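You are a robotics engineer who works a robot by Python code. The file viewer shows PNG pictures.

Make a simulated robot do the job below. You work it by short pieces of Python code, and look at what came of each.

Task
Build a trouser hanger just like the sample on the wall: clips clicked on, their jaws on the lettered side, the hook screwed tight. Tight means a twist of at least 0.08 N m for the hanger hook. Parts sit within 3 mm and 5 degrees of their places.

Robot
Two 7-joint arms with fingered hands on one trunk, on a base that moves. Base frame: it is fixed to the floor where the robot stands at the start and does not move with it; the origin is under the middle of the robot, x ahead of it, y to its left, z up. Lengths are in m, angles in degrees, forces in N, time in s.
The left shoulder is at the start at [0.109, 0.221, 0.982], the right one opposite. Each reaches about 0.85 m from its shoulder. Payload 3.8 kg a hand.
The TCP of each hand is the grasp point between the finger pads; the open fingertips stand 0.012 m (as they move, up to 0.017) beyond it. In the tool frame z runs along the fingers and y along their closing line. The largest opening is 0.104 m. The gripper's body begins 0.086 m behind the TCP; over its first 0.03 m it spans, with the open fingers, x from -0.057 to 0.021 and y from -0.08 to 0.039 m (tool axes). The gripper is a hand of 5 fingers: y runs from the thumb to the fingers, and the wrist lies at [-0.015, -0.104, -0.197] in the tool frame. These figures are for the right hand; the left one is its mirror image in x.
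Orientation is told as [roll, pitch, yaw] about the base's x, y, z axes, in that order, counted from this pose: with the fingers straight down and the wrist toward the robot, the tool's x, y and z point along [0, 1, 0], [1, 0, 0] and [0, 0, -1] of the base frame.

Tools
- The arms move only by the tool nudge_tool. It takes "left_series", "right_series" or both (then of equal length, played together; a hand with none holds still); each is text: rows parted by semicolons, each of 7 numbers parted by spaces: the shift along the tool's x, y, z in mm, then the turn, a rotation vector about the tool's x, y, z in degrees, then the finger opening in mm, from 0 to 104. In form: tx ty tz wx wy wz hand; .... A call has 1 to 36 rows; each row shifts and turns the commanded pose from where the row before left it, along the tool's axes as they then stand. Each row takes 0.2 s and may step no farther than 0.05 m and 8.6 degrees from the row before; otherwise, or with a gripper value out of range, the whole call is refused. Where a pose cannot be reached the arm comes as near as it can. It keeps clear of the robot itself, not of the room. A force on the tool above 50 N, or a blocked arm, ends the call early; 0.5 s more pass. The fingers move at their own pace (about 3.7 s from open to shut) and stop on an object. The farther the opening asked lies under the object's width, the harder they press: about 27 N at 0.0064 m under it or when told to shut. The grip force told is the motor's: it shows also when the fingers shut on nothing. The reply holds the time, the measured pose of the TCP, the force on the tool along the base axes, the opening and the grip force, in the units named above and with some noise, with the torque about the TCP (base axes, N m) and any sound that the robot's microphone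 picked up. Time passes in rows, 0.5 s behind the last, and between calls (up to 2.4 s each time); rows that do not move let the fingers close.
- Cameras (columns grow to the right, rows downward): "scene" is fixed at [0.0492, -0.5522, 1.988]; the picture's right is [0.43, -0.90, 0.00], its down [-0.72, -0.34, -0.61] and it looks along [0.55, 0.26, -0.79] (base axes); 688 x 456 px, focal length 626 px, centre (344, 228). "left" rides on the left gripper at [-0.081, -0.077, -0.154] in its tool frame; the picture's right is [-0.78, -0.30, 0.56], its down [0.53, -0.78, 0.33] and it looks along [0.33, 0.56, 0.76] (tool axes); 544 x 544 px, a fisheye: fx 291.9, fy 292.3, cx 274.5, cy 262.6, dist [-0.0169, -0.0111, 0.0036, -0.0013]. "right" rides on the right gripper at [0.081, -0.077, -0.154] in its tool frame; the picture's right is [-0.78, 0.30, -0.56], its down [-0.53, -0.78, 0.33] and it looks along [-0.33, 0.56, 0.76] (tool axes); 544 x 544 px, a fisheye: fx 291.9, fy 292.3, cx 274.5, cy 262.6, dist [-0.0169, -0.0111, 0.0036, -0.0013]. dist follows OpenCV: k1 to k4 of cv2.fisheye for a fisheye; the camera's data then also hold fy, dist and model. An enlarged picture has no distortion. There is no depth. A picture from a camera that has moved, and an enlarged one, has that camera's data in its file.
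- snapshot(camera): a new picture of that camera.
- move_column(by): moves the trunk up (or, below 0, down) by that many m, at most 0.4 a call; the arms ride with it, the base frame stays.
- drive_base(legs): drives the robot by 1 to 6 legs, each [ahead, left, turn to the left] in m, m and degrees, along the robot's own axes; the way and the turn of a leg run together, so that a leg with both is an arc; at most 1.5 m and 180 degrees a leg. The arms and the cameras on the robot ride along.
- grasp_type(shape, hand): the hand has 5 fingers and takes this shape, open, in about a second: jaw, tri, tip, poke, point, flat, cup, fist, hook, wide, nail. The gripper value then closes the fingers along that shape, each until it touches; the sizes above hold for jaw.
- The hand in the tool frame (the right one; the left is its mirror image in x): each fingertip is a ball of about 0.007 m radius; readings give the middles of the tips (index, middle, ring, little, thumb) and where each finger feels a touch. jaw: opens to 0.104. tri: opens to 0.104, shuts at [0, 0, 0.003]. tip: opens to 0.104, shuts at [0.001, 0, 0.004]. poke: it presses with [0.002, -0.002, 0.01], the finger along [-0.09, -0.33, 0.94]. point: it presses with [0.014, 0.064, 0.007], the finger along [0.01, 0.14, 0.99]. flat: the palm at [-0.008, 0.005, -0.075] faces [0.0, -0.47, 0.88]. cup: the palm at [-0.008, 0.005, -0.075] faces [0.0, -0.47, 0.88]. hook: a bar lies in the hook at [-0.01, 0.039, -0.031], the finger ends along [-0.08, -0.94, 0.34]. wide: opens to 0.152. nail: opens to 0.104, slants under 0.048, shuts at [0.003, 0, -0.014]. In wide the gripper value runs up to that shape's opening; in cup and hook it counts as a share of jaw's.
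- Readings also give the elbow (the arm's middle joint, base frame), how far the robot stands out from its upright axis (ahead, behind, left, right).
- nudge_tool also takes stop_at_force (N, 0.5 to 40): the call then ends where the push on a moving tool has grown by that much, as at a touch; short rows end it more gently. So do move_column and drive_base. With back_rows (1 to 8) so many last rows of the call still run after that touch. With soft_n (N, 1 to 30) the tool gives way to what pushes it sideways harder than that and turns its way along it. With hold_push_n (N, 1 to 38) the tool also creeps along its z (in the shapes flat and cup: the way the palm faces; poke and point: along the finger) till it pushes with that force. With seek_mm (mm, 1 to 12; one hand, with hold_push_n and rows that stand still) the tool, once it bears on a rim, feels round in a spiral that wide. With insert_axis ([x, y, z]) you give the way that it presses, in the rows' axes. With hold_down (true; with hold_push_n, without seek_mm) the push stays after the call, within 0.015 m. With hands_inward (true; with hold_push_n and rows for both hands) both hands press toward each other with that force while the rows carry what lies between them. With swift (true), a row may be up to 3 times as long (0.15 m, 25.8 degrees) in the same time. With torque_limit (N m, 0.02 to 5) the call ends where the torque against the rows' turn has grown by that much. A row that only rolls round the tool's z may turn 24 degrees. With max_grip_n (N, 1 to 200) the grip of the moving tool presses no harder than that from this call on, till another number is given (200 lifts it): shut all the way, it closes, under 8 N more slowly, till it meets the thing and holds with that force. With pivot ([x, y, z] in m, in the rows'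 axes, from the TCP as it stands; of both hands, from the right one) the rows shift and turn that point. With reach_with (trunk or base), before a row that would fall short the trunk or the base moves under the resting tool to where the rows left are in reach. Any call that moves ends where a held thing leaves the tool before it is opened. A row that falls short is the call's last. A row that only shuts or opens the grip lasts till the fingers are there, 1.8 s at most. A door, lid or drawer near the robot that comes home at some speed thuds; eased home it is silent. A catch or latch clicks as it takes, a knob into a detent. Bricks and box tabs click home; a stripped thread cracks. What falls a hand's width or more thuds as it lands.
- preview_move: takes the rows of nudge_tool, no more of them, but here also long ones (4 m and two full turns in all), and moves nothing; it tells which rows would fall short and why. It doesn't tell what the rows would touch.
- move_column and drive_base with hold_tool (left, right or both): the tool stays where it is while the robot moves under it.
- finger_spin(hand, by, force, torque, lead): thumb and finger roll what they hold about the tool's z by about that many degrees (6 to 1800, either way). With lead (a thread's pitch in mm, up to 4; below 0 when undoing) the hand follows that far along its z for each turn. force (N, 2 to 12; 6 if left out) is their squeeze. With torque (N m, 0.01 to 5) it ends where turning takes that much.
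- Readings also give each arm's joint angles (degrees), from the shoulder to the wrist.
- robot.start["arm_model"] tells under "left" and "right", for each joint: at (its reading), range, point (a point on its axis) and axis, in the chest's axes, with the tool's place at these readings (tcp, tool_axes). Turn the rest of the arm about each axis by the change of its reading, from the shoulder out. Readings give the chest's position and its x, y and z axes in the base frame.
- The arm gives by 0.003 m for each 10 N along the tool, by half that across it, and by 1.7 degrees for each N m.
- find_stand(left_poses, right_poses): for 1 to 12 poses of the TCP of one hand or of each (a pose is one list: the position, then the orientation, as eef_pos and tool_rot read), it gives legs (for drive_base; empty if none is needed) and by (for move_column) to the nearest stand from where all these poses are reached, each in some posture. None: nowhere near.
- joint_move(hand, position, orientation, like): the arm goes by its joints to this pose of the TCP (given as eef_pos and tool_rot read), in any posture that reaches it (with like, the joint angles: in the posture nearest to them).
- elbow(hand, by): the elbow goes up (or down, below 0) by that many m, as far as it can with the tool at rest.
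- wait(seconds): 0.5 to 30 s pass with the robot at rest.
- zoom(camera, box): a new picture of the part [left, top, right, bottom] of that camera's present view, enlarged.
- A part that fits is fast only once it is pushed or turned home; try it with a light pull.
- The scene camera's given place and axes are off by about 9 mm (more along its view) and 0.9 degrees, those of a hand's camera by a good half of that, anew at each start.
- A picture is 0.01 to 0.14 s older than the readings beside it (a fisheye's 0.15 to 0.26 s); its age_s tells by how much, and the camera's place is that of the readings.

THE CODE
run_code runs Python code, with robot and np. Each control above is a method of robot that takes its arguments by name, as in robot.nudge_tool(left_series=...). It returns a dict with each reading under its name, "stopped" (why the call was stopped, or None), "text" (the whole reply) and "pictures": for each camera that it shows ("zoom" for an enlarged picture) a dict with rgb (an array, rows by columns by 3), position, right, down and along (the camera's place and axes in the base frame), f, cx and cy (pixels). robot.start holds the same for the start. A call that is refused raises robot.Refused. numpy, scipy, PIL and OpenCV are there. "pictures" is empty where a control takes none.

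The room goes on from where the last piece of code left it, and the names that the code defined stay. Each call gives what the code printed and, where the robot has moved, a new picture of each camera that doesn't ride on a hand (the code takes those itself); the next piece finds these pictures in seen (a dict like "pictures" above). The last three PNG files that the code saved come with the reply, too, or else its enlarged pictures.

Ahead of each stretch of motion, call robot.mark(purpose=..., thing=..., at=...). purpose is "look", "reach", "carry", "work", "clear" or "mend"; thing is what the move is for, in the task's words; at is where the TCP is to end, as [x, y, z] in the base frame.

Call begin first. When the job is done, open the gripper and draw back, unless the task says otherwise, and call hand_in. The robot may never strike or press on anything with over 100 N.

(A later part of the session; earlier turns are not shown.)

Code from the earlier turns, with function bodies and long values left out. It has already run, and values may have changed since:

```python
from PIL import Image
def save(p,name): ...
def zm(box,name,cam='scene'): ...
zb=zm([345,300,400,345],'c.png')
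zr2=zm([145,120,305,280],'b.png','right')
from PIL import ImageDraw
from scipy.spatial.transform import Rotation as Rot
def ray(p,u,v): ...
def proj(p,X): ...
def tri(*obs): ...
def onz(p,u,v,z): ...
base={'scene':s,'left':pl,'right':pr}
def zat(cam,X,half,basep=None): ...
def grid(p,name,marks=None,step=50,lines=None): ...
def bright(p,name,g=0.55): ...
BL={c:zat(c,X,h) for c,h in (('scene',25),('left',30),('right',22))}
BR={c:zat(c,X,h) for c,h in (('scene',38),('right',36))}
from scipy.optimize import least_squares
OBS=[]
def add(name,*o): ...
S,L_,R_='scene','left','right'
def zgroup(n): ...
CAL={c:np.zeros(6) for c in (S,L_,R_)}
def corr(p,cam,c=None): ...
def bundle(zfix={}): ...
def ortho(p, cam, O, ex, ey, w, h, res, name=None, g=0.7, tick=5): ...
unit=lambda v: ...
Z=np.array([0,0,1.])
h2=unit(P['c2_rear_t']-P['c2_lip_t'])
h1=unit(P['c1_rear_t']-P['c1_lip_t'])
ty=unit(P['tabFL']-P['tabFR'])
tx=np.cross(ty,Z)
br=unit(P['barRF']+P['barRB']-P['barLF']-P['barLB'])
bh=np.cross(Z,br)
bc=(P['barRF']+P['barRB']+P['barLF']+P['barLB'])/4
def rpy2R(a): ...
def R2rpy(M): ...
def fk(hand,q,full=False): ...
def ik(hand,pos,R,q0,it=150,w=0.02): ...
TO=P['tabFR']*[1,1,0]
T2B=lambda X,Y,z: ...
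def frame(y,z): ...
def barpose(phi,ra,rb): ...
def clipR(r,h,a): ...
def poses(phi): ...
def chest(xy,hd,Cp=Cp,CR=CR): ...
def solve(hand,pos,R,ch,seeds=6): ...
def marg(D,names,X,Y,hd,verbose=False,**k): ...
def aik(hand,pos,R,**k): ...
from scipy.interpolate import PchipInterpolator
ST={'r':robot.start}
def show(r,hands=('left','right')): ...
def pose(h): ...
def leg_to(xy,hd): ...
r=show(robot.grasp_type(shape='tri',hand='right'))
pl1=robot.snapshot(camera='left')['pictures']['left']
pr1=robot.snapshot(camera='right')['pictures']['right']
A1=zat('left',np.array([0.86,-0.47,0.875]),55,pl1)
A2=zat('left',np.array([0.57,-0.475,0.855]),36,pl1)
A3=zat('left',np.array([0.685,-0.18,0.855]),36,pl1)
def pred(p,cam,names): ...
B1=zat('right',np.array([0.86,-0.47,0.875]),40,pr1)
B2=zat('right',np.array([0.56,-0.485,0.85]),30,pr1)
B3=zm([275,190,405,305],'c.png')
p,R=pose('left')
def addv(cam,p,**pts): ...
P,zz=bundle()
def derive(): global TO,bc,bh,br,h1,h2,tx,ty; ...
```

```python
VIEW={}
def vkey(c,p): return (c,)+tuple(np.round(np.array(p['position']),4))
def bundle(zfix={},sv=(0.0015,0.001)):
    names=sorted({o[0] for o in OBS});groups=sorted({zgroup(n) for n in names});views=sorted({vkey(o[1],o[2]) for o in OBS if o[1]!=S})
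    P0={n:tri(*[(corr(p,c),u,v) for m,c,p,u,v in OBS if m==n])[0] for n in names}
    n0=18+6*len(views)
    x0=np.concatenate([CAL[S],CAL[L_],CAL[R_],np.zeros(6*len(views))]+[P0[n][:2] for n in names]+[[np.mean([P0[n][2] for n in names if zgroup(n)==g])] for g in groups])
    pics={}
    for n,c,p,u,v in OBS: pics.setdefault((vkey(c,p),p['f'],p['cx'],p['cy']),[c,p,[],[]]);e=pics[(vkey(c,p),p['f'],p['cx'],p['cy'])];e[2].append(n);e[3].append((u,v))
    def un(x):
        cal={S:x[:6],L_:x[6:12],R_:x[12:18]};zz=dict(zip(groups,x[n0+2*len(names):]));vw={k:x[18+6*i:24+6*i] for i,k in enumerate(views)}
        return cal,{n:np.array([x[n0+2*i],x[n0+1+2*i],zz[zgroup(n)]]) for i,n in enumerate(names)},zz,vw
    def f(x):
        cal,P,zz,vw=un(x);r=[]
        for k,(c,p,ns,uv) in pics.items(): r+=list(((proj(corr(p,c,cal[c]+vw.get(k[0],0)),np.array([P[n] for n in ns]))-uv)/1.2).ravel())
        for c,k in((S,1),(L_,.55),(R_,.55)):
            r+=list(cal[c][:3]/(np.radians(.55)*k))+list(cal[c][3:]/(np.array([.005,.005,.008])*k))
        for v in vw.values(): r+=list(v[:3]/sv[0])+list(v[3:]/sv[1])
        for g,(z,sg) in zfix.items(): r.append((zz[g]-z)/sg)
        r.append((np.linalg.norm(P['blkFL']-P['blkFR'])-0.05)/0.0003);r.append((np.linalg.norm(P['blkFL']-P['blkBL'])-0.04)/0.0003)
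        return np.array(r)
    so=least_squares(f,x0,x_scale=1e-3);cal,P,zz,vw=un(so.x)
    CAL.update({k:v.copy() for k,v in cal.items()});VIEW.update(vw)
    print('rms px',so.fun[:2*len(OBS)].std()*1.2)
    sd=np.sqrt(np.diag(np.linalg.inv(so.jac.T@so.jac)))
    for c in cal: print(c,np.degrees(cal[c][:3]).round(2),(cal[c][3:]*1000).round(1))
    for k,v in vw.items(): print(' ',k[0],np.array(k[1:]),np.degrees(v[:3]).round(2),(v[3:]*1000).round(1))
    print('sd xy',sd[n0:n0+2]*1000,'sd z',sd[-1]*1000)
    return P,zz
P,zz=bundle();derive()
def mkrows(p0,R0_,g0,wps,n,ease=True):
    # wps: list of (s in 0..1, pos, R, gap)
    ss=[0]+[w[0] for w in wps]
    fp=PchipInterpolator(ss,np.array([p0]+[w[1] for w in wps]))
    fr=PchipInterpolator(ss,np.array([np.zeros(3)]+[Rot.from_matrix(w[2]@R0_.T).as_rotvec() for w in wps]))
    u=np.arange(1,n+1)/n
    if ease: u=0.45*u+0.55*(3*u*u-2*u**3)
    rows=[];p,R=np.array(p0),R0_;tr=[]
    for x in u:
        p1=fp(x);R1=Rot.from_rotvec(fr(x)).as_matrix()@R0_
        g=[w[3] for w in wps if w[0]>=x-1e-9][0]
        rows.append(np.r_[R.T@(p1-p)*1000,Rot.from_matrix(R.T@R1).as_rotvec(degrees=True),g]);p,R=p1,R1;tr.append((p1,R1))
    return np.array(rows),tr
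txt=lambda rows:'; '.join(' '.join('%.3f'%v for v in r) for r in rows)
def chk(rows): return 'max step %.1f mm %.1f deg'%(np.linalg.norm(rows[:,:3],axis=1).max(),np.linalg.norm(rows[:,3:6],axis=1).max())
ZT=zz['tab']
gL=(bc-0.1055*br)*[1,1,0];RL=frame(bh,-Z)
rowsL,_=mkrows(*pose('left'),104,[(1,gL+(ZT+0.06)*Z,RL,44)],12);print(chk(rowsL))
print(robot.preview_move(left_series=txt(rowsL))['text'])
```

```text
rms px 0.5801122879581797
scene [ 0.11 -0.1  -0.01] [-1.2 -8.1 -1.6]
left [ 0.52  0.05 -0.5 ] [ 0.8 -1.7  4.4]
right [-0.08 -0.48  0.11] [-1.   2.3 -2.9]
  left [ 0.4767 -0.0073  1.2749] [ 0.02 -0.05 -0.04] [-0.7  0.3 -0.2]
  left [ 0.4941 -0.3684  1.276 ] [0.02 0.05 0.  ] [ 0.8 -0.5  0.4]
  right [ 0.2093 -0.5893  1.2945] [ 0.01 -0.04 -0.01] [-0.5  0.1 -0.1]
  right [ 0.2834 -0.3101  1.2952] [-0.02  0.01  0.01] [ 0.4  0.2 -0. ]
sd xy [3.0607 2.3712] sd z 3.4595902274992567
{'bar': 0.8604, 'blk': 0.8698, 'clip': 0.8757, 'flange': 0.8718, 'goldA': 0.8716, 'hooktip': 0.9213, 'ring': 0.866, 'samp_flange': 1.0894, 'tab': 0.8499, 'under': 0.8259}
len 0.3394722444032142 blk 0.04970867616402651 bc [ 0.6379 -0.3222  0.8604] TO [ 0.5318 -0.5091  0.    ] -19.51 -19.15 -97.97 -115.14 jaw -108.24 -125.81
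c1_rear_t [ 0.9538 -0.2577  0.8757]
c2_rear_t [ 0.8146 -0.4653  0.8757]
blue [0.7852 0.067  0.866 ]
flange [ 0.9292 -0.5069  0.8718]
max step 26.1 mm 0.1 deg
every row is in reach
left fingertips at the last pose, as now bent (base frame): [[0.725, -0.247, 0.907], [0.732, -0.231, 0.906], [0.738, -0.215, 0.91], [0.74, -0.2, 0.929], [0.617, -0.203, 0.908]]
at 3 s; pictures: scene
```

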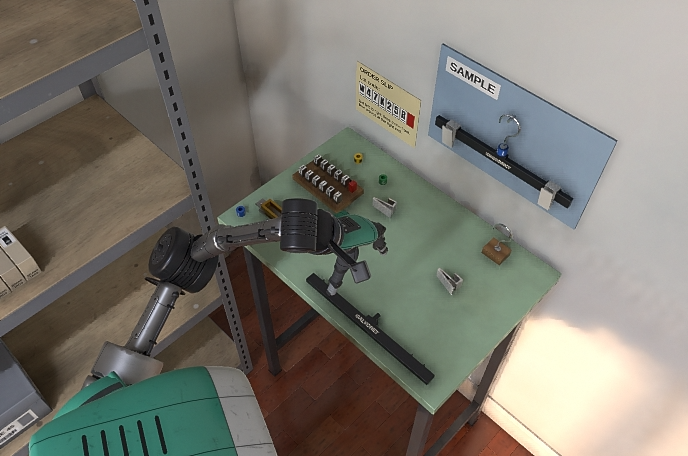

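```python
gL=(bc-0.1225*br)*[1,1,0]
rowsL,_=mkrows(*pose('left'),104,[(1,gL+(ZT+0.045)*Z,RL,42)],12);print(chk(rowsL))
robot.mark(purpose='reach',thing='hanger bar',at=(gL+(ZT+0.012)*Z).round(4).tolist())
r=show(robot.nudge_tool(left_series=txt(rowsL)));print(r['left_fingertips'],r['chest position'],r['pictures'].keys(),gL)
def snap(c):
    p=robot.snapshot(camera=c)['pictures'][c];base[c]=p;return p
pl2=snap('left');save(pl2,'a.png')
A4=zat('left',gL+(ZT+0.015)*Z,85);bright(A4,'b.png');pred(A4,L_,P)
A5=zat('left',np.array([0.86,-0.47,0.875]),50);save(A5,'c.png');pred(A5,L_,P)
```

```text
max step 28.3 mm 0.1 deg
stopped: None clock 6.1 {"left joints allow a turn about the tool's z of": [140.0, -140.0]}
left [0.6782, -0.2048, 0.8941] [0.0, 0.0, -19.0] F [-0.2, -0.4, 0.8] M [0.01, -0.02, 0.01] gap 0.0419 g 0.0 q [109.6, 59.3, -70.1, 112.4, 67.3, -85.2, 51.6]
right [0.2535, -0.6933, 1.1403] [0.0, 0.0, -19.9] F [-0.1, 0.8, 0.2] M [0.02, 0.03, 0.02] gap 0.1019 g 0.1 q [64.4, 121.6, 5.6, 104.2, 123.8, -93.8, 15.1]
[[-0.0055, 0.0285, 0.0049], [0.0109, 0.0281, 0.0046], [0.0272, 0.0293, 0.0001], [0.0423, 0.0311, -0.0121], [0.0002, -0.0292, 0.003]] [0.1156, -0.2237, 0.995] dict_keys([]) [ 0.6781 -0.2064  0.    ]
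barLB [113. 304.]; barLF [132. 383.]; barLFb [157. 386.]; 
blkBL [131. 333.]; blkBR [215. 250.]; blkFL [161. 354.]; blkFLb [176. 394.]; blkFR [252. 265.]; blkFRb [263. 311.]; c2_front_t [333. 374.]; c2_jtip_b [225. 538.]; c2_jtip_t [203. 484.]; c2_jtop_b [367. 451.]; c2_jtop_t [355. 384.]; c2_lip_t [254. 405.]; c2_rear_t [311. 357.]; flange [186. 297.]; hooktip [101. 217.]; tabBR [386.  87.];
at 6 s; pictures: scene, a.png, b.png, c.png
```

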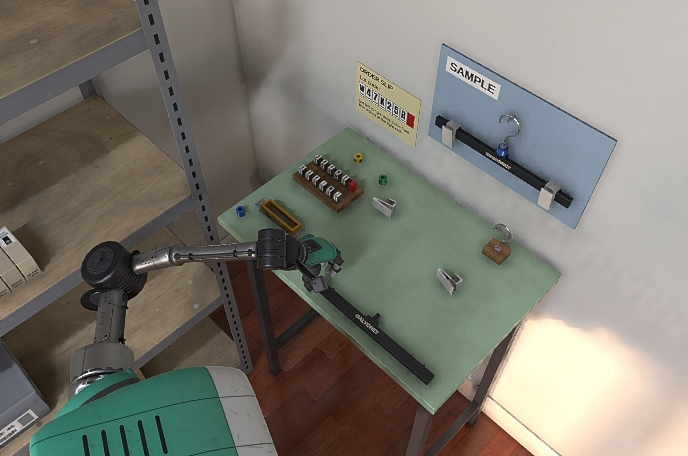

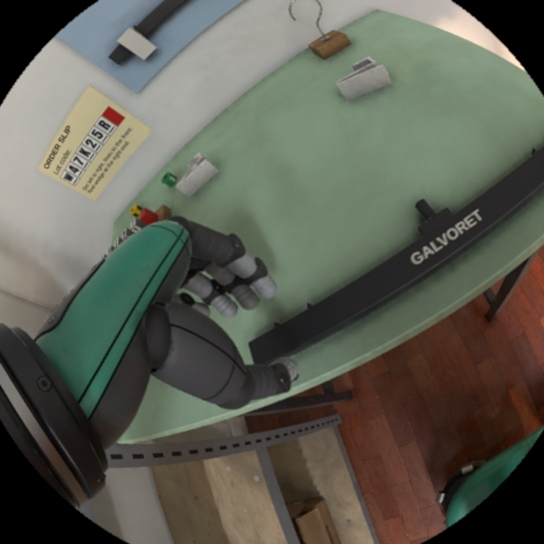

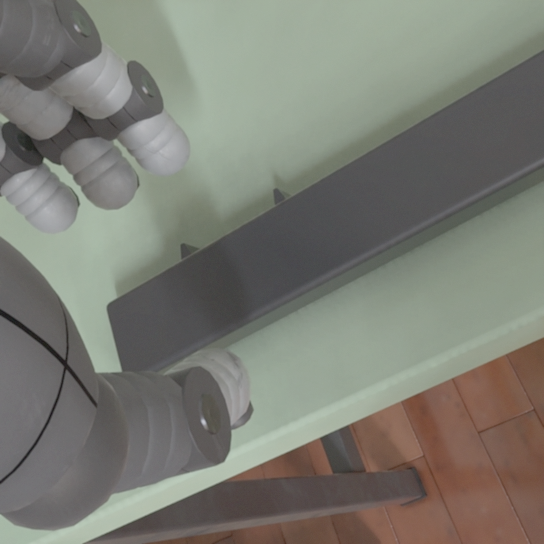

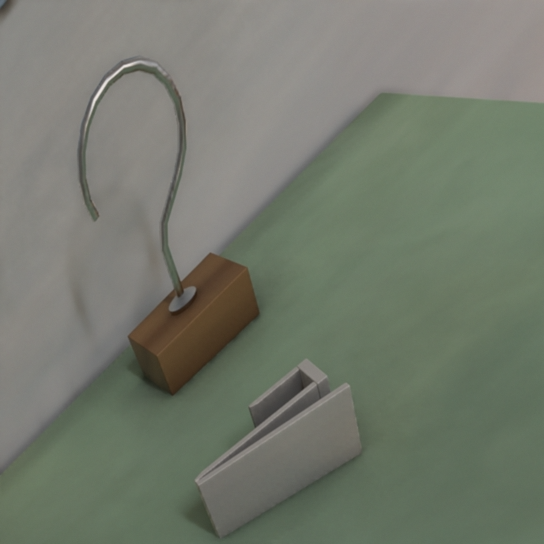

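```python
addv(L_,A4,barLB=(106,305))
addv(L_,A5,blkBL=(128,336),blkBR=(211,253),blkFL=(157,357),blkFLb=(172,395),blkFR=(247,268),blkFRb=(260,313),c2_front_t=(327,376),c2_jtip_b=(221,538),c2_jtip_t=(199,485),c2_jtop_b=(362,452),c2_jtop_t=(350,386),c2_lip_t=(248,406),c2_rear_t=(306,359),flange=(182,299),hooktip=(95,218),tabBR=(382,92))
P,zz=bundle();derive()
def tipcircles(p,cam,hand,rad=0.007):
    q=corr(p,cam);pp,R=pose(hand);L=[]
    for t in ST['r'][hand+'_fingertips']:
        X=pp+R@np.array(t);d=unit(X-q['position']);a=unit(np.cross(d,[0.3,0.5,0.8]));b=np.cross(d,a)
        L.append([X+rad*(np.cos(w)*a+np.sin(w)*b) for w in np.linspace(0,2*np.pi,30)])
    return L
def box(c,ex,ey,ez,x,y,z):
    L=[]
    for zz_ in z: L.append([c+a*ex+b*ey+zz_*ez for a,b in[(x[0],y[0]),(x[1],y[0]),(x[1],y[1]),(x[0],y[1]),(x[0],y[0])]])
    for a in x:
        for b in y: L.append([c+a*ex+b*ey+zz_*ez for zz_ in z])
    return L
def over(p,cam,name,lines,g=0.6):
    q=corr(p,cam);im=Image.fromarray(((np.asarray(p['rgb'])/255.)**g*255).astype(np.uint8));d=ImageDraw.Draw(im)
    for L in lines:
        L=np.array(L)
        if len(L)<8: L=np.concatenate([np.linspace(a,b,12) for a,b in zip(L[:-1],L[1:])])
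        L=L[(L-q['position'])@q['along']>0.01]
        if len(L)>1: d.line([tuple(x) for x in proj(q,L)],fill=(255,40,40),width=1)
    im.save(name)
bcm=bc*[1,1,0]+(zz['tab']+0.006)*Z
over(A4,L_,'a.png',tipcircles(A4,L_,'left')+box(bcm,br,bh,Z,(-.17,.17),(-.012,.012),(-.006,.006)))
A6=zat('scene',gL+0.88*Z,35);over(A6,S,'b.png',tipcircles(A6,S,'left'))
A7=zat('left',np.array([0.96,-0.22,0.865]),36);save(A7,'c.png');pred(A7,L_,P)
```

```text
rms px 0.5818992321762404
scene [ 0.11 -0.06 -0.05] [-2.  -8.5 -1.5]
left [ 0.57  0.03 -0.55] [ 1.4 -1.7  4.2]
right [-0.06 -0.47  0.09] [-0.8  1.9 -2.9]
  left [ 0.4767 -0.0073  1.2749] [-0.01 -0.06 -0.05] [-0.9  0.2 -0.2]
  left [ 0.4941 -0.3684  1.276 ] [-0.01  0.02  0.01] [ 0.2 -0.5  0.4]
  left [ 0.58   -0.2554  1.0493] [ 0.06  0.04 -0.01] [0.8 0.  0. ]
  right [ 0.2093 -0.5893  1.2945] [ 0.01 -0.05  0.  ] [-0.6 -0.1 -0.2]
  right [ 0.2834 -0.3101  1.2952] [-0.02  0.01  0.01] [0.5 0.3 0. ]
sd xy [2.7019 2.2816] sd z 3.1318781996611693
{'bar': 0.861, 'blk': 0.8702, 'clip': 0.8763, 'flange': 0.8724, 'goldA': 0.8722, 'hooktip': 0.9221, 'ring': 0.8667, 'samp_flange': 1.09, 'tab': 0.8506, 'under': 0.8265}
len 0.3392500888471657 blk 0.04970245865312153 bc [ 0.638  -0.3221  0.861 ] TO [ 0.5321 -0.509   0.    ] -19.48 -19.12 -97.93 -115.19 jaw -108.2 -125.79
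c1_rear_t [ 0.9539 -0.2575  0.8763]
c2_rear_t [ 0.8149 -0.4651  0.8763]
blue [0.785  0.0668 0.8667]
flange [ 0.9294 -0.5067  0.8724]
c1_front_t [388. 182.]; c1_jtip_b [322. 451.]; c1_jtip_t [222. 384.]; c1_jtop_b [507. 280.]; c1_jtop_t [415. 202.]; c1_lip_t [292. 230.]; c1_rear_t [365. 144.]; green [137. 305.];
at 6 s; pictures: a.png, b.png, c.png
```

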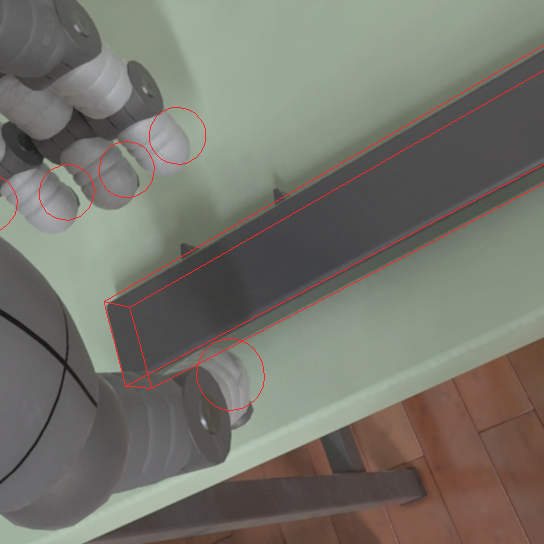

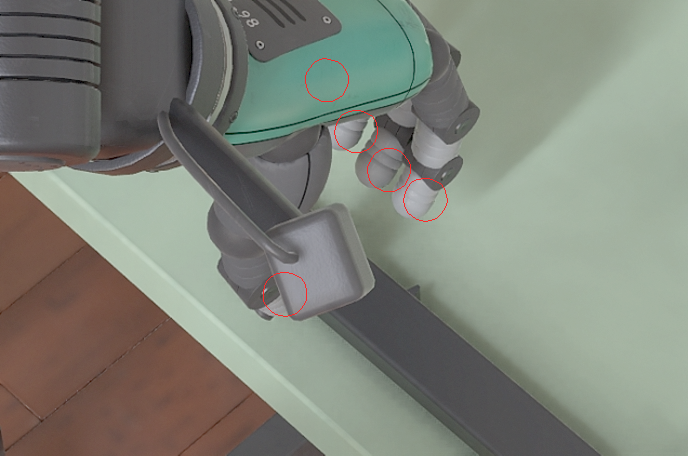

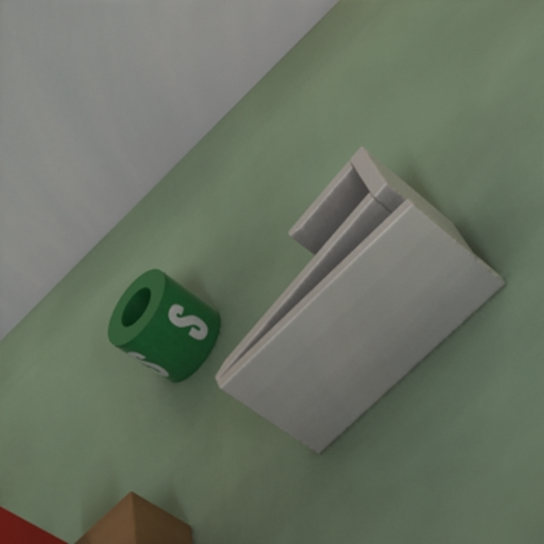

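```python
addv(L_,A7,c1_front_t=(386,185),c1_jtip_b=(320,454),c1_jtip_t=(220,388),c1_jtop_b=(505,283),c1_jtop_t=(413,206),c1_lip_t=(289,234),c1_rear_t=(362,147),green=(136,307))
KN=[]
def known(cam,p,hand,i,u,v,sg=0.0008):
    pp,R=pose(hand);KN.append((cam,{k:w for k,w in p.items() if k!='rgb'},pp+R@np.array(ST['r'][hand+'_fingertips'][i]),u,v,sg))
for i,(u,v) in {0:(162,148),1:(111,182),2:(52,206),4:(215,385)}.items(): known(L_,A4,'left',i,u,v)
for i,(u,v) in {0:(414,198),1:(376,171),2:(346,130)}.items(): known(S,A6,'left',i,u,v,0.0012)
pr2=snap('right');p,R=pose('right')
B4=zat('right',p+R@[0,0.058,0],40);over(B4,R_,'a.png',tipcircles(B4,R_,'right'))
B5=zat('right',p+R@[0,-0.058,0],40);over(B5,R_,'b.png',tipcircles(B5,R_,'right'))
for b in(B4,B5): print(proj(corr(b,R_),p+np.array(r['right_fingertips'])@R.T).round(0).tolist())
```

```text
[[213.0, 230.0], [324.0, 302.0], [758.0, 788.0], [918.0, 852.0], [-80.0, 1340.0]]
[[518.0, -612.0], [601.0, -558.0], [927.0, -193.0], [1047.0, -145.0], [297.0, 221.0]]
at 6 s; pictures: a.png, b.png
```

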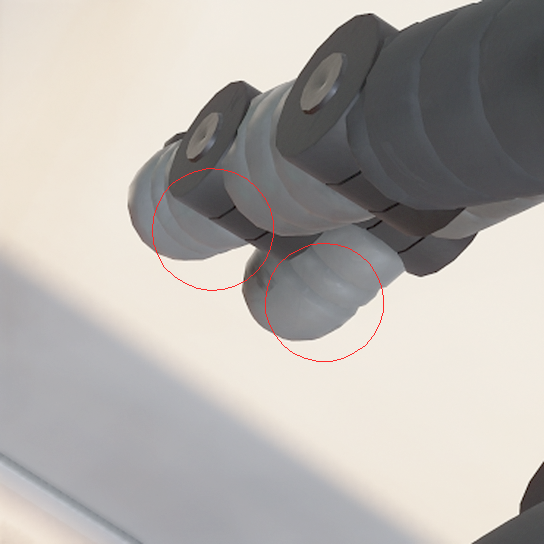

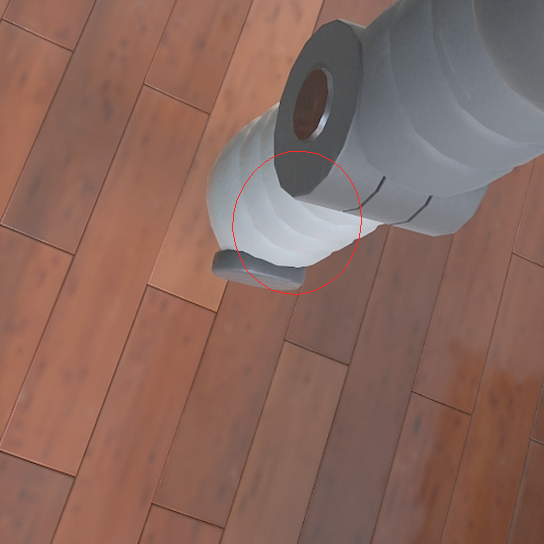

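```python
known(R_,B4,'right',0,186,202);known(R_,B4,'right',1,299,283);known(R_,B5,'right',4,270,200)
def bundle(zfix={},sv=(0.0015,0.001)):
    names=sorted({o[0] for o in OBS});groups=sorted({zgroup(n) for n in names});views=sorted({vkey(o[1],o[2]) for o in OBS if o[1]!=S})
    P0={n:tri(*[(corr(p,c),u,v) for m,c,p,u,v in OBS if m==n])[0] for n in names}
    n0=18+6*len(views)
    x0=np.concatenate([CAL[S],CAL[L_],CAL[R_],np.zeros(6*len(views))]+[P0[n][:2] for n in names]+[[np.mean([P0[n][2] for n in names if zgroup(n)==g])] for g in groups])
    pics={}
    for n,c,p,u,v in OBS: e=pics.setdefault((vkey(c,p),p['f'],p['cx'],p['cy']),[c,p,[],[]]);e[2].append(n);e[3].append((u,v))
    def un(x):
        cal={S:x[:6],L_:x[6:12],R_:x[12:18]};zz=dict(zip(groups,x[n0+2*len(names):]));vw={k:x[18+6*i:24+6*i] for i,k in enumerate(views)}
        return cal,{n:np.array([x[n0+2*i],x[n0+1+2*i],zz[zgroup(n)]]) for i,n in enumerate(names)},zz,vw
    def f(x):
        cal,P,zz,vw=un(x);r=[]
        for k,(c,p,ns,uv) in pics.items(): r+=list(((proj(corr(p,c,cal[c]+vw.get(k[0],0)),np.array([P[n] for n in ns]))-uv)/1.2).ravel())
        for c,p,X,u,v,sg in KN:
            o,d=ray(corr(p,c,cal[c]),u,v);r+=list(np.cross(d,X-o)/sg)
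        for c,k in((S,1),(L_,.55),(R_,.55)):
            r+=list(cal[c][:3]/(np.radians(.55)*k))+list(cal[c][3:]/(np.array([.005,.005,.008])*k))
        for v in vw.values(): r+=list(v[:3]/sv[0])+list(v[3:]/sv[1])
        for g,(z,sg) in zfix.items(): r.append((zz[g]-z)/sg)
        r.append((np.linalg.norm(P['blkFL']-P['blkFR'])-0.05)/0.0003);r.append((np.linalg.norm(P['blkFL']-P['blkBL'])-0.04)/0.0003)
        return np.array(r)
    so=least_squares(f,x0,x_scale=1e-3);cal,P,zz,vw=un(so.x)
    CAL.update({k:v.copy() for k,v in cal.items()});VIEW.update(vw)
    print('rms px',so.fun[:2*len(OBS)].std()*1.2,'known',np.linalg.norm(so.fun[2*len(OBS):2*len(OBS)+3*len(KN)].reshape(-1,3),axis=1).round(1))
    sd=np.sqrt(np.diag(np.linalg.inv(so.jac.T@so.jac)))
    for c in cal: print(c,np.degrees(cal[c][:3]).round(2),(cal[c][3:]*1000).round(1))
    print('sd xy',sd[n0:n0+2]*1000,'sd z',sd[-1]*1000)
    return P,zz
P,zz=bundle();derive()
```

```text
rms px 0.5860033310629086 known [0.5 0.8 0.8 0.6 0.7 1.2 0.8 0.8 0.3 0.4]
scene [0.09 0.08 0.06] [-1.1 -7.7 -3.4]
left [ 0.68  0.01 -0.43] [ 4.9 -4.4  3.3]
right [-0.15 -0.39  0.21] [ 1.8  4.  -2.3]
sd xy [1.1595 0.7523] sd z 1.8716324432102258
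{'bar': 0.8613, 'blk': 0.8703, 'clip': 0.8764, 'flange': 0.8726, 'goldA': 0.8724, 'hooktip': 0.9224, 'ring': 0.8669, 'samp_flange': 1.0905, 'tab': 0.8507, 'under': 0.8266}
len 0.33934923444639753 blk 0.04971502231575005 bc [ 0.6379 -0.3264  0.8613] TO [ 0.5315 -0.513   0.    ] -19.64 -19.28 -97.77 -115.36 jaw -108.35 -125.97
c1_rear_t [ 0.9544 -0.2627  0.8764]
c2_rear_t [ 0.8146 -0.47    0.8764]
blue [0.786  0.0622 0.8669]
flange [ 0.9292 -0.5119  0.8726]
at 6 s; pictures: none, as the robot has not moved
```

```python
ZT=zz['tab'];gL=(bc-0.1225*br)*[1,1,0];RL=frame(bh,-Z)
def lin(R,d,n,g,w=(0,0,0)): return np.array([np.r_[R.T@np.array(d)*1000/n,np.array(w)/n,g]]*n)
rows,_=mkrows(*pose('left'),42,[(1,gL+(ZT+0.017)*Z,RL,42)],5)
rows=np.vstack([rows,lin(RL,-0.009*Z,9,42)])
r=show(robot.nudge_tool(left_series=txt(rows),stop_at_force=3.5),['left']);print(r['text'])
```

```text
stopped: stopped in row 14 (left hand): the force on the tool changed by as much as was asked; the commanded pose now lies on the row's line, as far along as the tool got clock 9.8 {'left_touch': [[-0.0101, 0.0283, 0.012], None, None, None, None], "left joints allow a turn about the tool's z of": [170.0, -150.0], 'stopped in row 14 (left hand)': "the force on the tool changed by as much as was asked; the commanded pose now lies on the row's line, as far along as the tool got"}
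left [0.6776, -0.2129, 0.8625] [0.0, 0.0, -19.7] F [0.2, 0.4, 1.0] M [-0.07, -0.03, 0.01] gap 0.0417 g 0.0 q [106.0, 59.3, -71.5, 113.5, 63.9, -82.0, 53.0]
clock: 9.8
left_eef_pos: [0.6776, -0.2129, 0.8625]
left_tool_rot: [0.0, 0.0, -19.7]
left_contact_force: [0.2, 0.4, 1.0]
left_moment: [-0.07, -0.03, 0.01]
left_finger_gap: 0.0417
left_gripper_force: 0.0
left_shape: jaw
left_fingertips: [[-0.0055, 0.0285, 0.0049], [0.0109, 0.0281, 0.0046], [0.0272, 0.0293, 0.0001], [0.0423, 0.0311, -0.0121], [0.0002, -0.0292, 0.003]]
left_touch: [[-0.0101, 0.0283, 0.012], -, -, -, -]
left_joint angles: [106.0, 59.3, -71.5, 113.5, 63.9, -82.0, 53.0]
left_elbow: [0.4688, 0.1317, 0.9755]
right_eef_pos: [0.2533, -0.6933, 1.1403]
right_tool_rot: [0.0, 0.0, -19.9]
right_contact_force: [0.0, -0.6, 0.2]
right_moment: [-0.01, 0.01, 0.0]
right_finger_gap: 0.1019
right_gripper_force: 0.1
right_shape: tri
right_fingertips: [[0.0083, 0.058, 0.0035], [-0.0088, 0.0593, 0.0038], [-0.0247, -0.0072, -0.0558], [-0.0359, -0.0082, -0.0621], [0.0001, -0.0598, 0.0016]]
right_joint angles: [64.4, 121.6, 5.6, 104.2, 123.7, -93.8, 15.1]
right_elbow: [-0.0917, -0.6485, 1.1133]
left joints allow a turn about the tool's z of: [170.0, -150.0]
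trunk travel left (down, up): [-0.084, 0.372]
robot x, y, heading: [0.0473, -0.2007, -20.1]
stands out: [0.661, 0.369, 0.53, 0.542]
chest position: [0.1154, -0.2237, 0.9949]
chest axes: [[0.8796, -0.32, -0.3519], [0.3419, 0.9397, 0.0], [0.3307, -0.1203, 0.936]]
stopped in row 14 (left hand): the force on the tool changed by as much as was asked; the commanded pose now lies on the row's line, as far along as the tool got
at 10 s; pictures: scene
```

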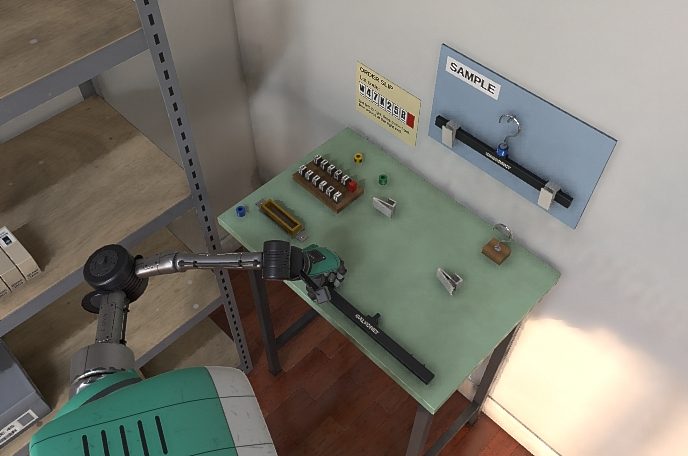

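```python
ZT=0.8505
p,R=pose('left');d=gL+0.8628*Z-p;print(d)
rows=np.vstack([lin(R,d,2,30,Rot.from_matrix(R.T@RL).as_rotvec(degrees=True)),lin(R,[0,0,0],2,17)])
r=show(robot.nudge_tool(left_series=txt(rows)),['left']);print(r['left_fingertips'])
pl3=snap('left');A8=zat('left',gL+(ZT+0.01)*Z,70)
bcm=bc*[1,1,0]+(ZT+0.006)*Z
over(A8,L_,'a.png',tipcircles(A8,L_,'left')+box(bcm,br,bh,Z,(-.17,.17),(-.012,.012),(-.006,.006)))
A9=zm([285,245,455,400],'b.png');over(A9,S,'b.png',box(bcm,br,bh,Z,(-.17,.17),(-.012,.012),(-.006,.006)))
```

```text
[0.0008 0.0021 0.0003]
stopped: None clock 11.1 {'left_mean force': [-0.37, -0.01, -0.23], 'left_touch': [[-0.0057, 0.0142, 0.002], [0.0108, 0.0141, 0.003], [0.0285, 0.0126, -0.0007], None, [-0.0022, -0.0093, 0.0012]], 'right_mean force': [-0.11, 0.21, -0.11], "left joints allow a turn about the tool's z of": [180.0, -150.0]}
left [0.6784, -0.2096, 0.8617] [0.1, 0.0, -19.0] F [0.5, 0.1, 1.0] M [-0.02, 0.01, -0.04] gap 0.0241 g 27.6 q [105.9, 59.6, -71.4, 113.6, 63.8, -82.1, 53.3]
[[-0.0069, 0.0194, 0.0033], [0.0104, 0.0191, 0.0026], [0.0275, 0.0173, 0.0004], [0.0428, 0.0163, -0.0115], [-0.0023, -0.014, 0.001]]
at 11 s; pictures: scene, a.png, b.png
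```

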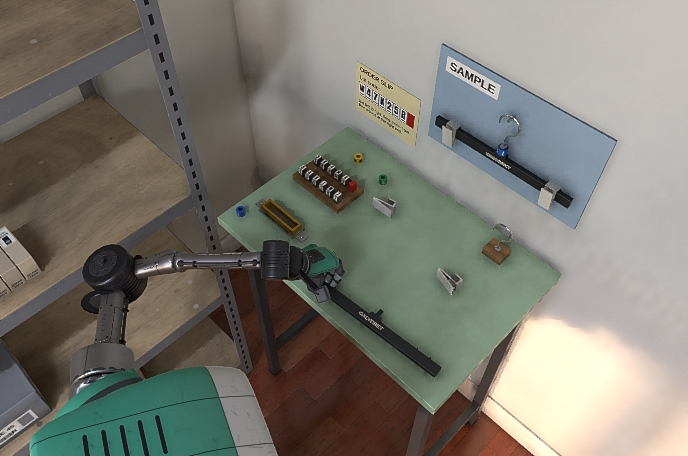

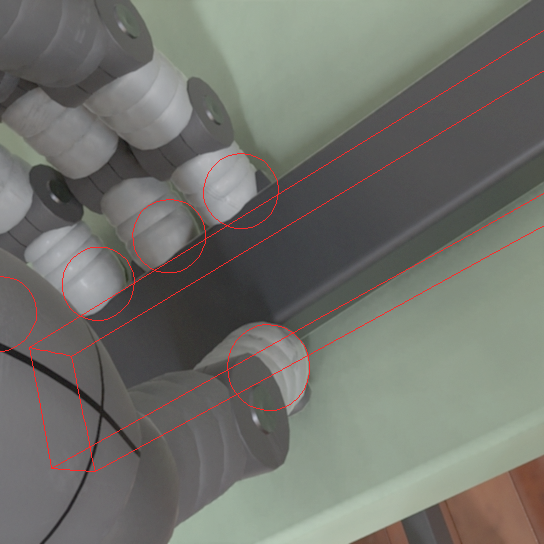

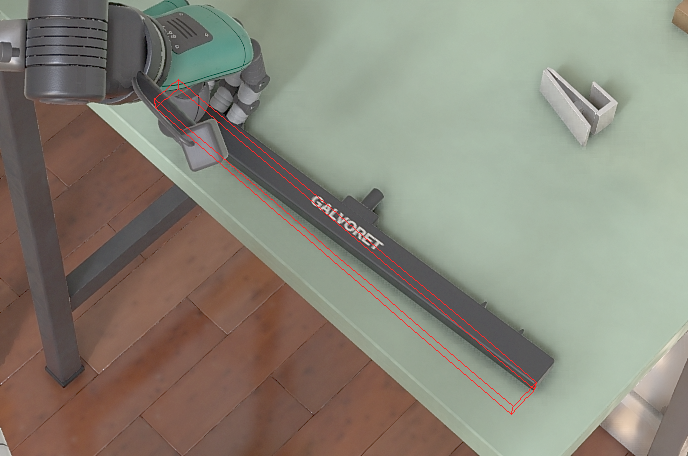

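```python
from scipy.ndimage import map_coordinates,gaussian_filter
# bar frame: columns r,h,t ; origin at the middle of the body
def fitbar(pics,c,Rb,iters=(4,2,1.2),rr=0.0015,rmin=-0.17,rmax=0.17,skip=(),pts=(),verbose=True):
    hs=np.array([.17,.012,.006])-rr
    G=[gaussian_filter(np.sqrt(np.asarray(p['rgb']).astype(float).max(2)),0.8) for cam,p in pics]
    c0,Rb0=c.copy(),Rb.copy()
    for sr in iters:
        M=[]
        for (cam,p),g in zip(pics,G):
            q=corr(p,cam);o=Rb.T@(q['position']-c)
            for ax in range(3):
                a,b=[k for k in range(3) if k!=ax]
                for sa in(-1,1):
                    for sb in(-1,1):
                        if (sa*o[a]>hs[a]+rr)==(sb*o[b]>hs[b]+rr): continue
                        for s_ in (np.arange(-.164,.165,.004) if ax==0 else np.linspace(-hs[ax]*.8,hs[ax]*.8,7)):
                            X=np.zeros(3);X[ax]=s_;X[a]=sa*hs[a];X[b]=sb*hs[b]
                            if not rmin<=X[0]<=rmax or any(l<X[0]<u for l,u in skip): continue
                            if ax==0 and X[1]>0 and abs(s_)<0.022: continue
                            e=np.eye(3)[ax];n=unit(np.cross(e,X-o));sg=np.zeros(3);sg[a]=sa;sg[b]=sb
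                            if n@sg<0:n=-n
                            k=np.linspace(-sr,sr,61)/1000
                            W=c+(X+(rr+k[:,None])*n)@Rb.T
                            if ((W-q['position'])@q['along']).min()<0.02: continue
                            uv=proj(q,W)
                            if uv.min()<2 or uv[:,0].max()>g.shape[1]-3 or uv[:,1].max()>g.shape[0]-3: continue
                            pr_=map_coordinates(g,[uv[:,1]-.5,uv[:,0]-.5],order=1);dg=np.gradient(pr_);i=dg.argmax()
                            if i<3 or i>57 or pr_[min(i+8,60)]-pr_[max(i-8,0)]<0.5: continue
                            M.append((X,e,n,*ray(q,*uv[i])))
        Xs,Es,Ns,Os,Ds=[np.array(z) for z in zip(*M)]
        def f(x):
            R=Rb@Rot.from_rotvec(x[:3]).as_matrix();cc=c+Rb@x[3:]
            n=np.cross(Es@R.T,Ds);n/=np.linalg.norm(n,axis=1)[:,None];n*=np.sign((n*(Ns@R.T)).sum(1))[:,None]
            res=list((((Os-cc-Xs@R.T)*n).sum(1)-rr)/0.0004)
            for cam,p,X,u,v in pts:
                o,d=ray(corr(p,cam),u,v);res+=list(np.cross(d,cc+R@np.array(X)-o)/0.0006)*6
            return np.r_[res,x[:3]/0.05,x[3:]/0.005]
        so=least_squares(f,np.zeros(6),loss='cauchy',x_scale=1e-3);c=c+Rb@so.x[3:];Rb=Rb@Rot.from_rotvec(so.x[:3]).as_matrix()
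    if verbose: print('n',len(M),'med mm %.2f'%(np.median(np.abs(so.fun[:len(M)]))*.4),'moved',(Rb0.T@(c-c0)*1000).round(1),Rot.from_matrix(Rb0.T@Rb).as_rotvec(degrees=True).round(2))
    return c,Rb
def circ(c,a,b,rad): return [c+rad*(np.cos(w)*a+np.sin(w)*b) for w in np.linspace(0,2*np.pi,30)]
def barlines(c,Rb):
    r_,h_,t_=Rb.T
    L=box(c,r_,h_,t_,(-.17,.17),(-.012,.012),(-.006,.006))+box(c,r_,h_,t_,(-.014,.014),(.012,.02),(-.006,.006))+[circ(c+.036*h_,r_,t_,.005)]
    for x in(-.1405,-.1095,.1095,.1405): L.append([c+x*r_+.017*h_-.005*t_,c+x*r_+.017*h_+.005*t_])
    return L
pe=(onz(corr(A9,S),554,359,ZT+.011)+onz(corr(A9,S),531,385,ZT+.011))/2
p,R=pose('left');pg=p+R@[0,0.0024,0];r_=unit((pe-pg)*[1,1,0])
cb=pe*[1,1,0]+(ZT+.006)*Z-0.1695*r_;Rb=np.stack([r_,np.cross(Z,r_),Z],1)
A10=zat('left',cb,70)
cb,Rb=fitbar([(S,A9),(L_,A8),(L_,A10)],cb,Rb,rmin=-0.1)
print(cb,Rb,'in hand',R.T@(cb-p),R.T@Rb)
cH,RH=R.T@(cb-p),R.T@Rb
def hand_for(c,Rb_,cH,RH): Rt=Rb_@RH.T;return c-Rt@cH,Rt
cU,rU,tU=barpose(25,-0.066,0.030);RU=np.stack([rU,Z,tU],1);print('upright',cU,rU)
def rolled(a,lift=0.0008):
    # a=0 flat, 90 upright ; pivot on the bottom-back edge
    Rr=Rot.from_rotvec(rU*np.radians(a-90)).as_matrix()@RU;e=np.array([0,-.012,-.006])
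    return cU+RU@e+lift*Z-Rr@e,Rr
print(rolled(0))
def rows_from(tr,p,R,gs):
    rows=[]
    for (p1,R1),g in zip(tr,np.broadcast_to(gs,len(tr))):
        rows.append(np.r_[R.T@(p1-p)*1000,Rot.from_matrix(R.T@R1).as_rotvec(degrees=True),g]);p,R=p1,R1
    return np.array(rows)
cF,RF=rolled(0,0.0005)
r1,tr1=mkrows(p,R,17,[(1,*hand_for(cF,RF,cH,RH),17)],14)
u=np.arange(1,17)/16;u=0.5*u+0.5*(3*u*u-2*u**3)
tr2=[hand_for(*rolled(90*x),cH,RH) for x in u]
rows=rows_from(tr1+tr2,p,R,17);print(chk(rows))
print(robot.preview_move(left_series=txt(rows))['text'])
print('thumb table X',[(round(float((pp+RR@[0,-0.014,0]-TO)@tx),3)) for pp,RR in (tr1+tr2)[::3]])
```

```text
n 204 med mm 0.17 moved [-0.9  1.2 -1.3] [-11.51   1.26   0.85]
[ 0.6491 -0.328   0.8552] [[-0.2564  0.9483  0.187 ]
 [-0.9663 -0.2469 -0.0733]
 [-0.0233 -0.1994  0.9796]] in hand [-0.1215  0.0109  0.0062] [[-0.9972  0.075  -0.0067]
 [ 0.0721  0.977   0.2006]
 [ 0.0216  0.1996 -0.9796]]
upright [ 0.5669 -0.4968  0.8625] [ 0.0934 -0.9956  0.    ]
(array([ 0.5848, -0.4951,  0.8573]), array([[ 0.0934,  0.9956,  0.    ],
       [-0.9956,  0.0934,  0.    ],
       [ 0.    , -0.    ,  1.    ]]))
max step 17.8 mm 7.0 deg
left hand would fall short: row 25, 26, 27, 28, 29, 30 (row 25: joint 2, 6 at its end (1 is at the shoulder); short by 0.002 m and 7.0 degrees; another posture of the arm reaches the last pose; with reach_with the robot looks for a place from which the rows are in reach)
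left fingertips at the last pose, as now bent (base frame): [[0.553, -0.384, 0.88], [0.551, -0.367, 0.881], [0.547, -0.35, 0.881], [0.534, -0.336, 0.879], [0.557, -0.377, 0.848]]
thumb table X [0.021, 0.011, -0.0, -0.012, -0.021, -0.023, -0.025, -0.026, -0.026, -0.025]
at 11 s; pictures: scene, 069_zoom.png
```

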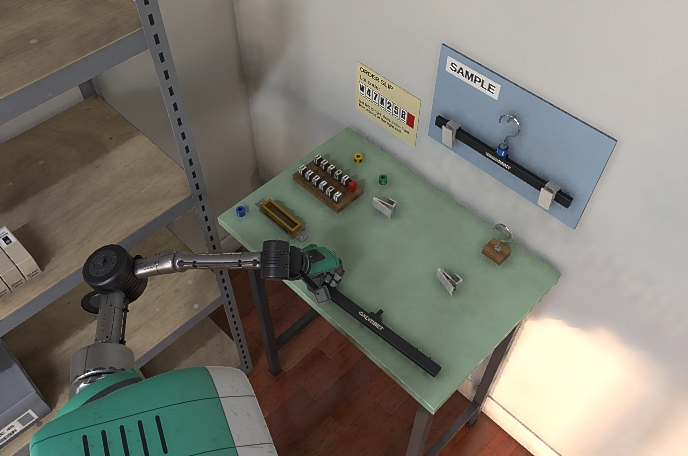

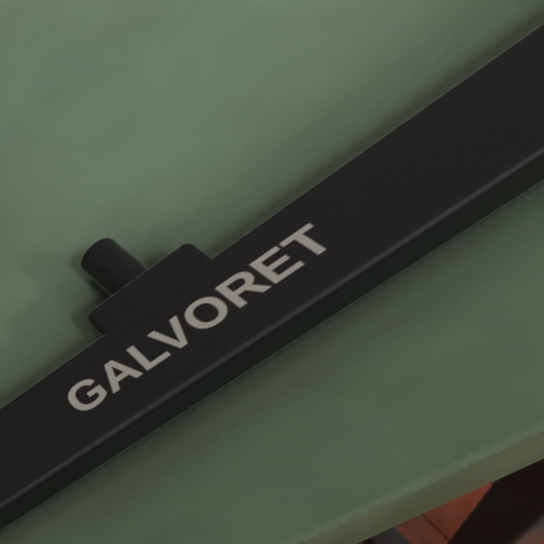

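```python
import inspect
HS=np.array([.17,.012,.006]);NECK=dict(rad=.005,top=.036,boss=.020,bw=.014)
def fitbar(pics,c,Rb,iters=(4,2,1.2),rr=0.0015,rmin=-0.171,rmax=0.171,skip=(),pts=(),verbose=True,dims=False,sroll=0.05,neck=True,dbg=None):
    global HS
    G=[gaussian_filter(np.asarray(p['rgb']).astype(float).max(2),0.8) for cam,p in pics]
    c0,Rb0=c.copy(),Rb.copy()
    for sr in iters:
        M=[];hs=HS-rr
        for ip,((cam,p),g) in enumerate(zip(pics,G)):
            q=corr(p,cam);o=Rb.T@(q['position']-c);cand=[]
            for ax in range(3):
                a,b=[k for k in range(3) if k!=ax]
                for sa in(-1,1):
                    for sb in(-1,1):
                        if (sa*o[a]>HS[a])==(sb*o[b]>HS[b]): continue
                        for s_ in (np.arange(-.164,.165,.004) if ax==0 else np.linspace(-hs[ax]*.8,hs[ax]*.8,7)):
                            X=np.zeros(3);X[ax]=s_;X[a]=sa*hs[a];X[b]=sb*hs[b];sg=np.zeros(3);sg[a]=sa;sg[b]=sb
                            if ax==0 and X[1]>0 and abs(s_)<0.022: continue
                            e=np.eye(3)[ax];n=unit(np.cross(e,X-o));cand.append((X,e,n*np.sign(n@sg),rr,sg))
            if neck:
                for hh in np.linspace(.025,.034,8):
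                    X=np.array([0,hh,0]);e=np.eye(3)[1];n=unit(np.cross(e,X-o))
                    cand+=[(X,e,n,NECK['rad'],np.zeros(3)),(X,e,-n,NECK['rad'],np.zeros(3))]
            for X,e,n,rad,sg in cand:
                if not rmin<=X[0]<=rmax or any(l<X[0]<u for l,u in skip): continue
                k=np.linspace(-sr,sr,61)/1000;W=c+(X+(rad+k[:,None])*n)@Rb.T
                if ((W-q['position'])@q['along']).min()<0.02: continue
                uv=proj(q,W)
                if uv.min()<2 or uv[:,0].max()>g.shape[1]-3 or uv[:,1].max()>g.shape[0]-3: continue
                pr_=map_coordinates(g,[uv[:,1]-.5,uv[:,0]-.5],order=1);dg=gaussian_filter(np.gradient(pr_),1.5);i=dg.argmax()
                if i<3 or i>57 or pr_[min(i+10,60)]-pr_[max(i-10,0)]<7 or pr_[:i].min()>90: continue
                M.append((X,e,n,*ray(q,*uv[i]),rad,sg,ip))
        Xs,Es,Ns,Os,Ds,Rs,Sg,Ip=[np.array(z) for z in zip(*M)]
        def f(x):
            R=Rb@Rot.from_rotvec(x[:3]).as_matrix();cc=c+Rb@x[3:6];XX=Xs+Sg*x[6:]
            n=np.cross(Es@R.T,Ds);n/=np.linalg.norm(n,axis=1)[:,None];n*=np.sign((n*(Ns@R.T)).sum(1))[:,None]
            res=list((((Os-cc-XX@R.T)*n).sum(1)-Rs)/0.0004)
            for cam,p,X,u,v in pts:
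                o,d=ray(corr(p,cam),u,v);res+=list(np.cross(d,cc+R@np.array(X)-o)/0.0006)*6
            return np.r_[res,Rot.from_matrix(Rb0.T@R).as_rotvec()/[sroll,.05,.05],x[3:6]/0.005,x[6:]/(0.002 if dims else 1e-6)]
        nM=len(M)
        def fr(x):
            v=f(x);v[:nM]=np.sign(v[:nM])*np.sqrt(np.log1p(v[:nM]**2));return v
        so=least_squares(fr,np.zeros(9),x_scale=1e-3);c=c+Rb@so.x[3:6];Rb=Rb@Rot.from_rotvec(so.x[:3]).as_matrix()
        if dims: HS=HS+so.x[6:]
    v=f(so.x)[:nM]*.4
    if verbose: print('n',[(int((Ip==i).sum()),round(float(np.median(np.abs(v[Ip==i]))),2)) for i in range(len(pics))],'neck',(Rs>.003).sum(),np.round(np.median(v[Rs>.003]),2),'moved',(Rb0.T@(c-c0)*1000).round(1),Rot.from_matrix(Rb0.T@Rb).as_rotvec(degrees=True).round(2))
    return c,Rb
c_,R_b=fitbar([(S,BL[S]),(L_,BL[L_]),(R_,BL[R_]),(S,BR[S]),(R_,BR[R_]),(L_,A2),(L_,A3),(L_,A4),(R_,B2),(S,zb),(R_,zr2)],bcm,np.stack([br,bh,Z],1),dims=True,sroll=0.001,iters=(3,2,1.5))
print(HS*2000,c_)
cb=pe*[1,1,0]+(ZT+.006)*Z-0.1695*r_;Rb=np.stack([r_,np.cross(Z,r_),Z],1)
A11=zat('right',cb+0.08*r_,55);A12=zat('scene',cb,25)
cb,Rb=fitbar([(S,A9),(S,A12),(L_,A8),(L_,A10),(R_,A11)],cb,Rb,rmin=-0.1)
over(A10,L_,'a.png',barlines(cb,Rb));over(A11,R_,'b.png',barlines(cb,Rb))
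```

```text
n [(56, 0.16), (48, 0.07), (59, 0.04), (65, 0.17), (49, 0.01), (41, 0.27), (56, 0.54), (64, 0.25), (58, 0.1), (69, 0.21), (196, 0.07)] neck 31 -0.29 moved [-0.2 -0.3 -0.7] [ 0.01 -0.04  0.03]
[340.1992  23.2047  12.0074] [ 0.6377 -0.3261  0.8558]
n [(139, 0.1), (84, 0.09), (20, 0.26), (66, 0.47), (130, 0.16)] neck 45 -0.27 moved [ 1.5  1.  -0.7] [0.68 0.37 0.24]
at 11 s; pictures: a.png, b.png
```

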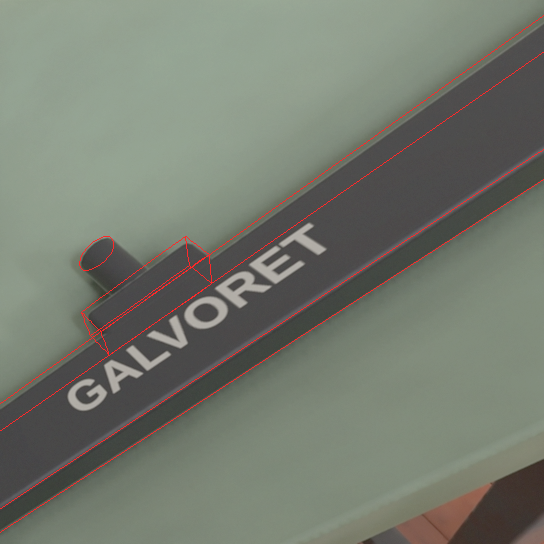

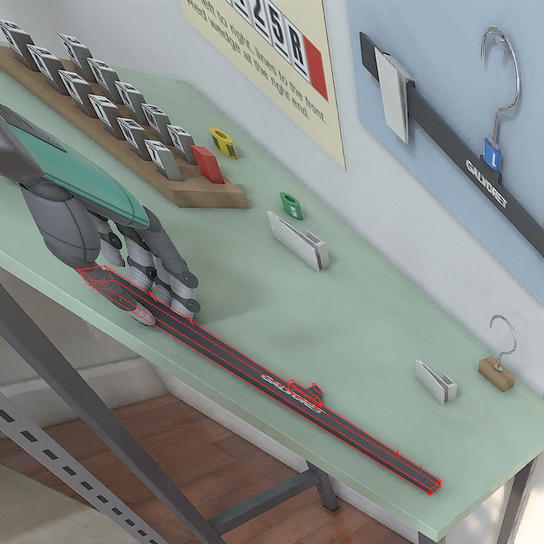

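```python
NECK['rad']=0.00475
r_=unit(Rb[:,0]*[1,1,0]);Rb=np.stack([r_,np.cross(Z,r_),Z],1);cb[2]=ZT+.006
p,R=pose('left');cH,RH=R.T@(cb-p),R.T@Rb;print(cH,RH,'grip r',Rb.T@(p-cb))
def chestnow():
    r=ST['r'];return np.array(r['chest position']),np.array(r['chest axes']).T
def best(h,pp,RR,**k):
    cp,cr=chestnow();o=aik(h,cr.T@(pp-cp),cr.T@RR,**k)
    return None if o is None else (round(o[0]),o[1].round(0),(cp+cr@o[2]).round(2))
for phi in(25,20):
    cU,rU,tU=barpose(phi,-0.066,0.030);RU=np.stack([rU,Z,tU],1)
    cF,RF=rolled(0,0.0005)
    r1,tr1=mkrows(p,R,17,[(1,*hand_for(cF,RF,cH,RH),17)],14)
    tr2=[hand_for(*rolled(90*x),cH,RH) for x in u]
    rows=rows_from(tr1+tr2,p,R,17);print(chk(rows))
    print(robot.preview_move(left_series=txt(rows))['text'])
    for pp,RR in (tr1+tr2)[13::2]: print(best('left',pp,RR))
```

```text
[-0.1239  0.0108  0.005 ] [[-0.998   0.0639  0.0017]
 [ 0.0639  0.998   0.    ]
 [-0.0017  0.0001 -1.    ]] grip r [-0.1244 -0.0028  0.0052]
max step 17.7 mm 7.0 deg
left hand would fall short: row 26, 27, 28, 29, 30 (row 26: the arm would meet the robot's body; short by 0.001 m and 5.0 degrees; another posture of the arm reaches the last pose; with reach_with the robot looks for a place from which the rows are in reach)
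left fingertips at the last pose, as now bent (base frame): [[0.554, -0.381, 0.88], [0.553, -0.364, 0.881], [0.548, -0.347, 0.881], [0.535, -0.334, 0.881], [0.552, -0.375, 0.848]]
(27, array([ 139.,   22., -105.,  107.,   78.,  -88.,  105.]), array([ 0.49, -0.04,  1.11]))
(25, array([ 145.,   19., -111.,  111.,   76.,  -86.,  111.]), array([ 0.48, -0.05,  1.13]))
(20, array([ 142.,   16., -110.,  115.,   65.,  -95.,  118.]), array([ 0.48, -0.06,  1.12]))
(11, array([  46.,  -12.,  -47.,  118.,  -54., -104.,   36.]), array([ 0.33, -0.15,  0.74]))
(15, array([ 40.,  -8., -53., 119., -66., -93.,  42.]), array([ 0.31, -0.12,  0.72]))
(23, array([ 43.,   2., -61., 117., -74., -92.,  52.]), array([ 0.34, -0.09,  0.72]))
(28, array([ 40.,   5., -63., 113., -87., -86.,  60.]), array([ 0.33, -0.07,  0.71]))
(30, array([ 38.,   7., -64., 108., -98., -82.,  68.]), array([ 0.32, -0.05,  0.71]))
(31, array([  38.,    8.,  -63.,  104., -107.,  -81.,   74.]), array([ 0.32, -0.05,  0.7 ]))
max step 17.2 mm 7.0 deg
left hand would fall short: row 27, 28, 29, 30 (row 27: joint 2, 6 at its end (1 is at the shoulder); short by 0.002 m and 6.0 degrees; another posture of the arm reaches the last pose; with reach_with the robot looks for a place from which the rows are in reach)
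left fingertips at the last pose, as now bent (base frame): [[0.56, -0.378, 0.88], [0.56, -0.361, 0.881], [0.557, -0.344, 0.881], [0.544, -0.329, 0.881], [0.558, -0.372, 0.848]]
(30, array([ 140.,   24., -107.,  108.,   77.,  -84.,  100.]), array([ 0.49, -0.02,  1.11]))
(26, array([ 138.,   24., -105.,  113., -111.,   89.,  -75.]), array([ 0.49, -0.03,  1.1 ]))
(26, array([ 144.,   19., -112.,  118.,   63.,  -89.,  115.]), array([ 0.48, -0.05,  1.13]))
(15, array([ 141.,   15., -113.,  122.,   50., -100.,  121.]), array([ 0.48, -0.07,  1.12]))
(19, array([ 39.,  -4., -51., 123., -61., -90.,  40.]), array([ 0.31, -0.11,  0.71]))
(23, array([ 34.,   1., -55., 121., -75., -79.,  50.]), array([ 0.3 , -0.08,  0.7 ]))
(27, array([ 31.,   5., -56., 117., -90., -73.,  61.]), array([ 0.29, -0.05,  0.7 ]))
(32, array([ 37.,  11., -62., 112., -96., -77.,  71.]), array([ 0.33, -0.03,  0.71]))
(35, array([  36.,   12.,  -62.,  108., -105.,  -76.,   78.]), array([ 0.32, -0.03,  0.7 ]))
at 11 s; pictures: scene
```

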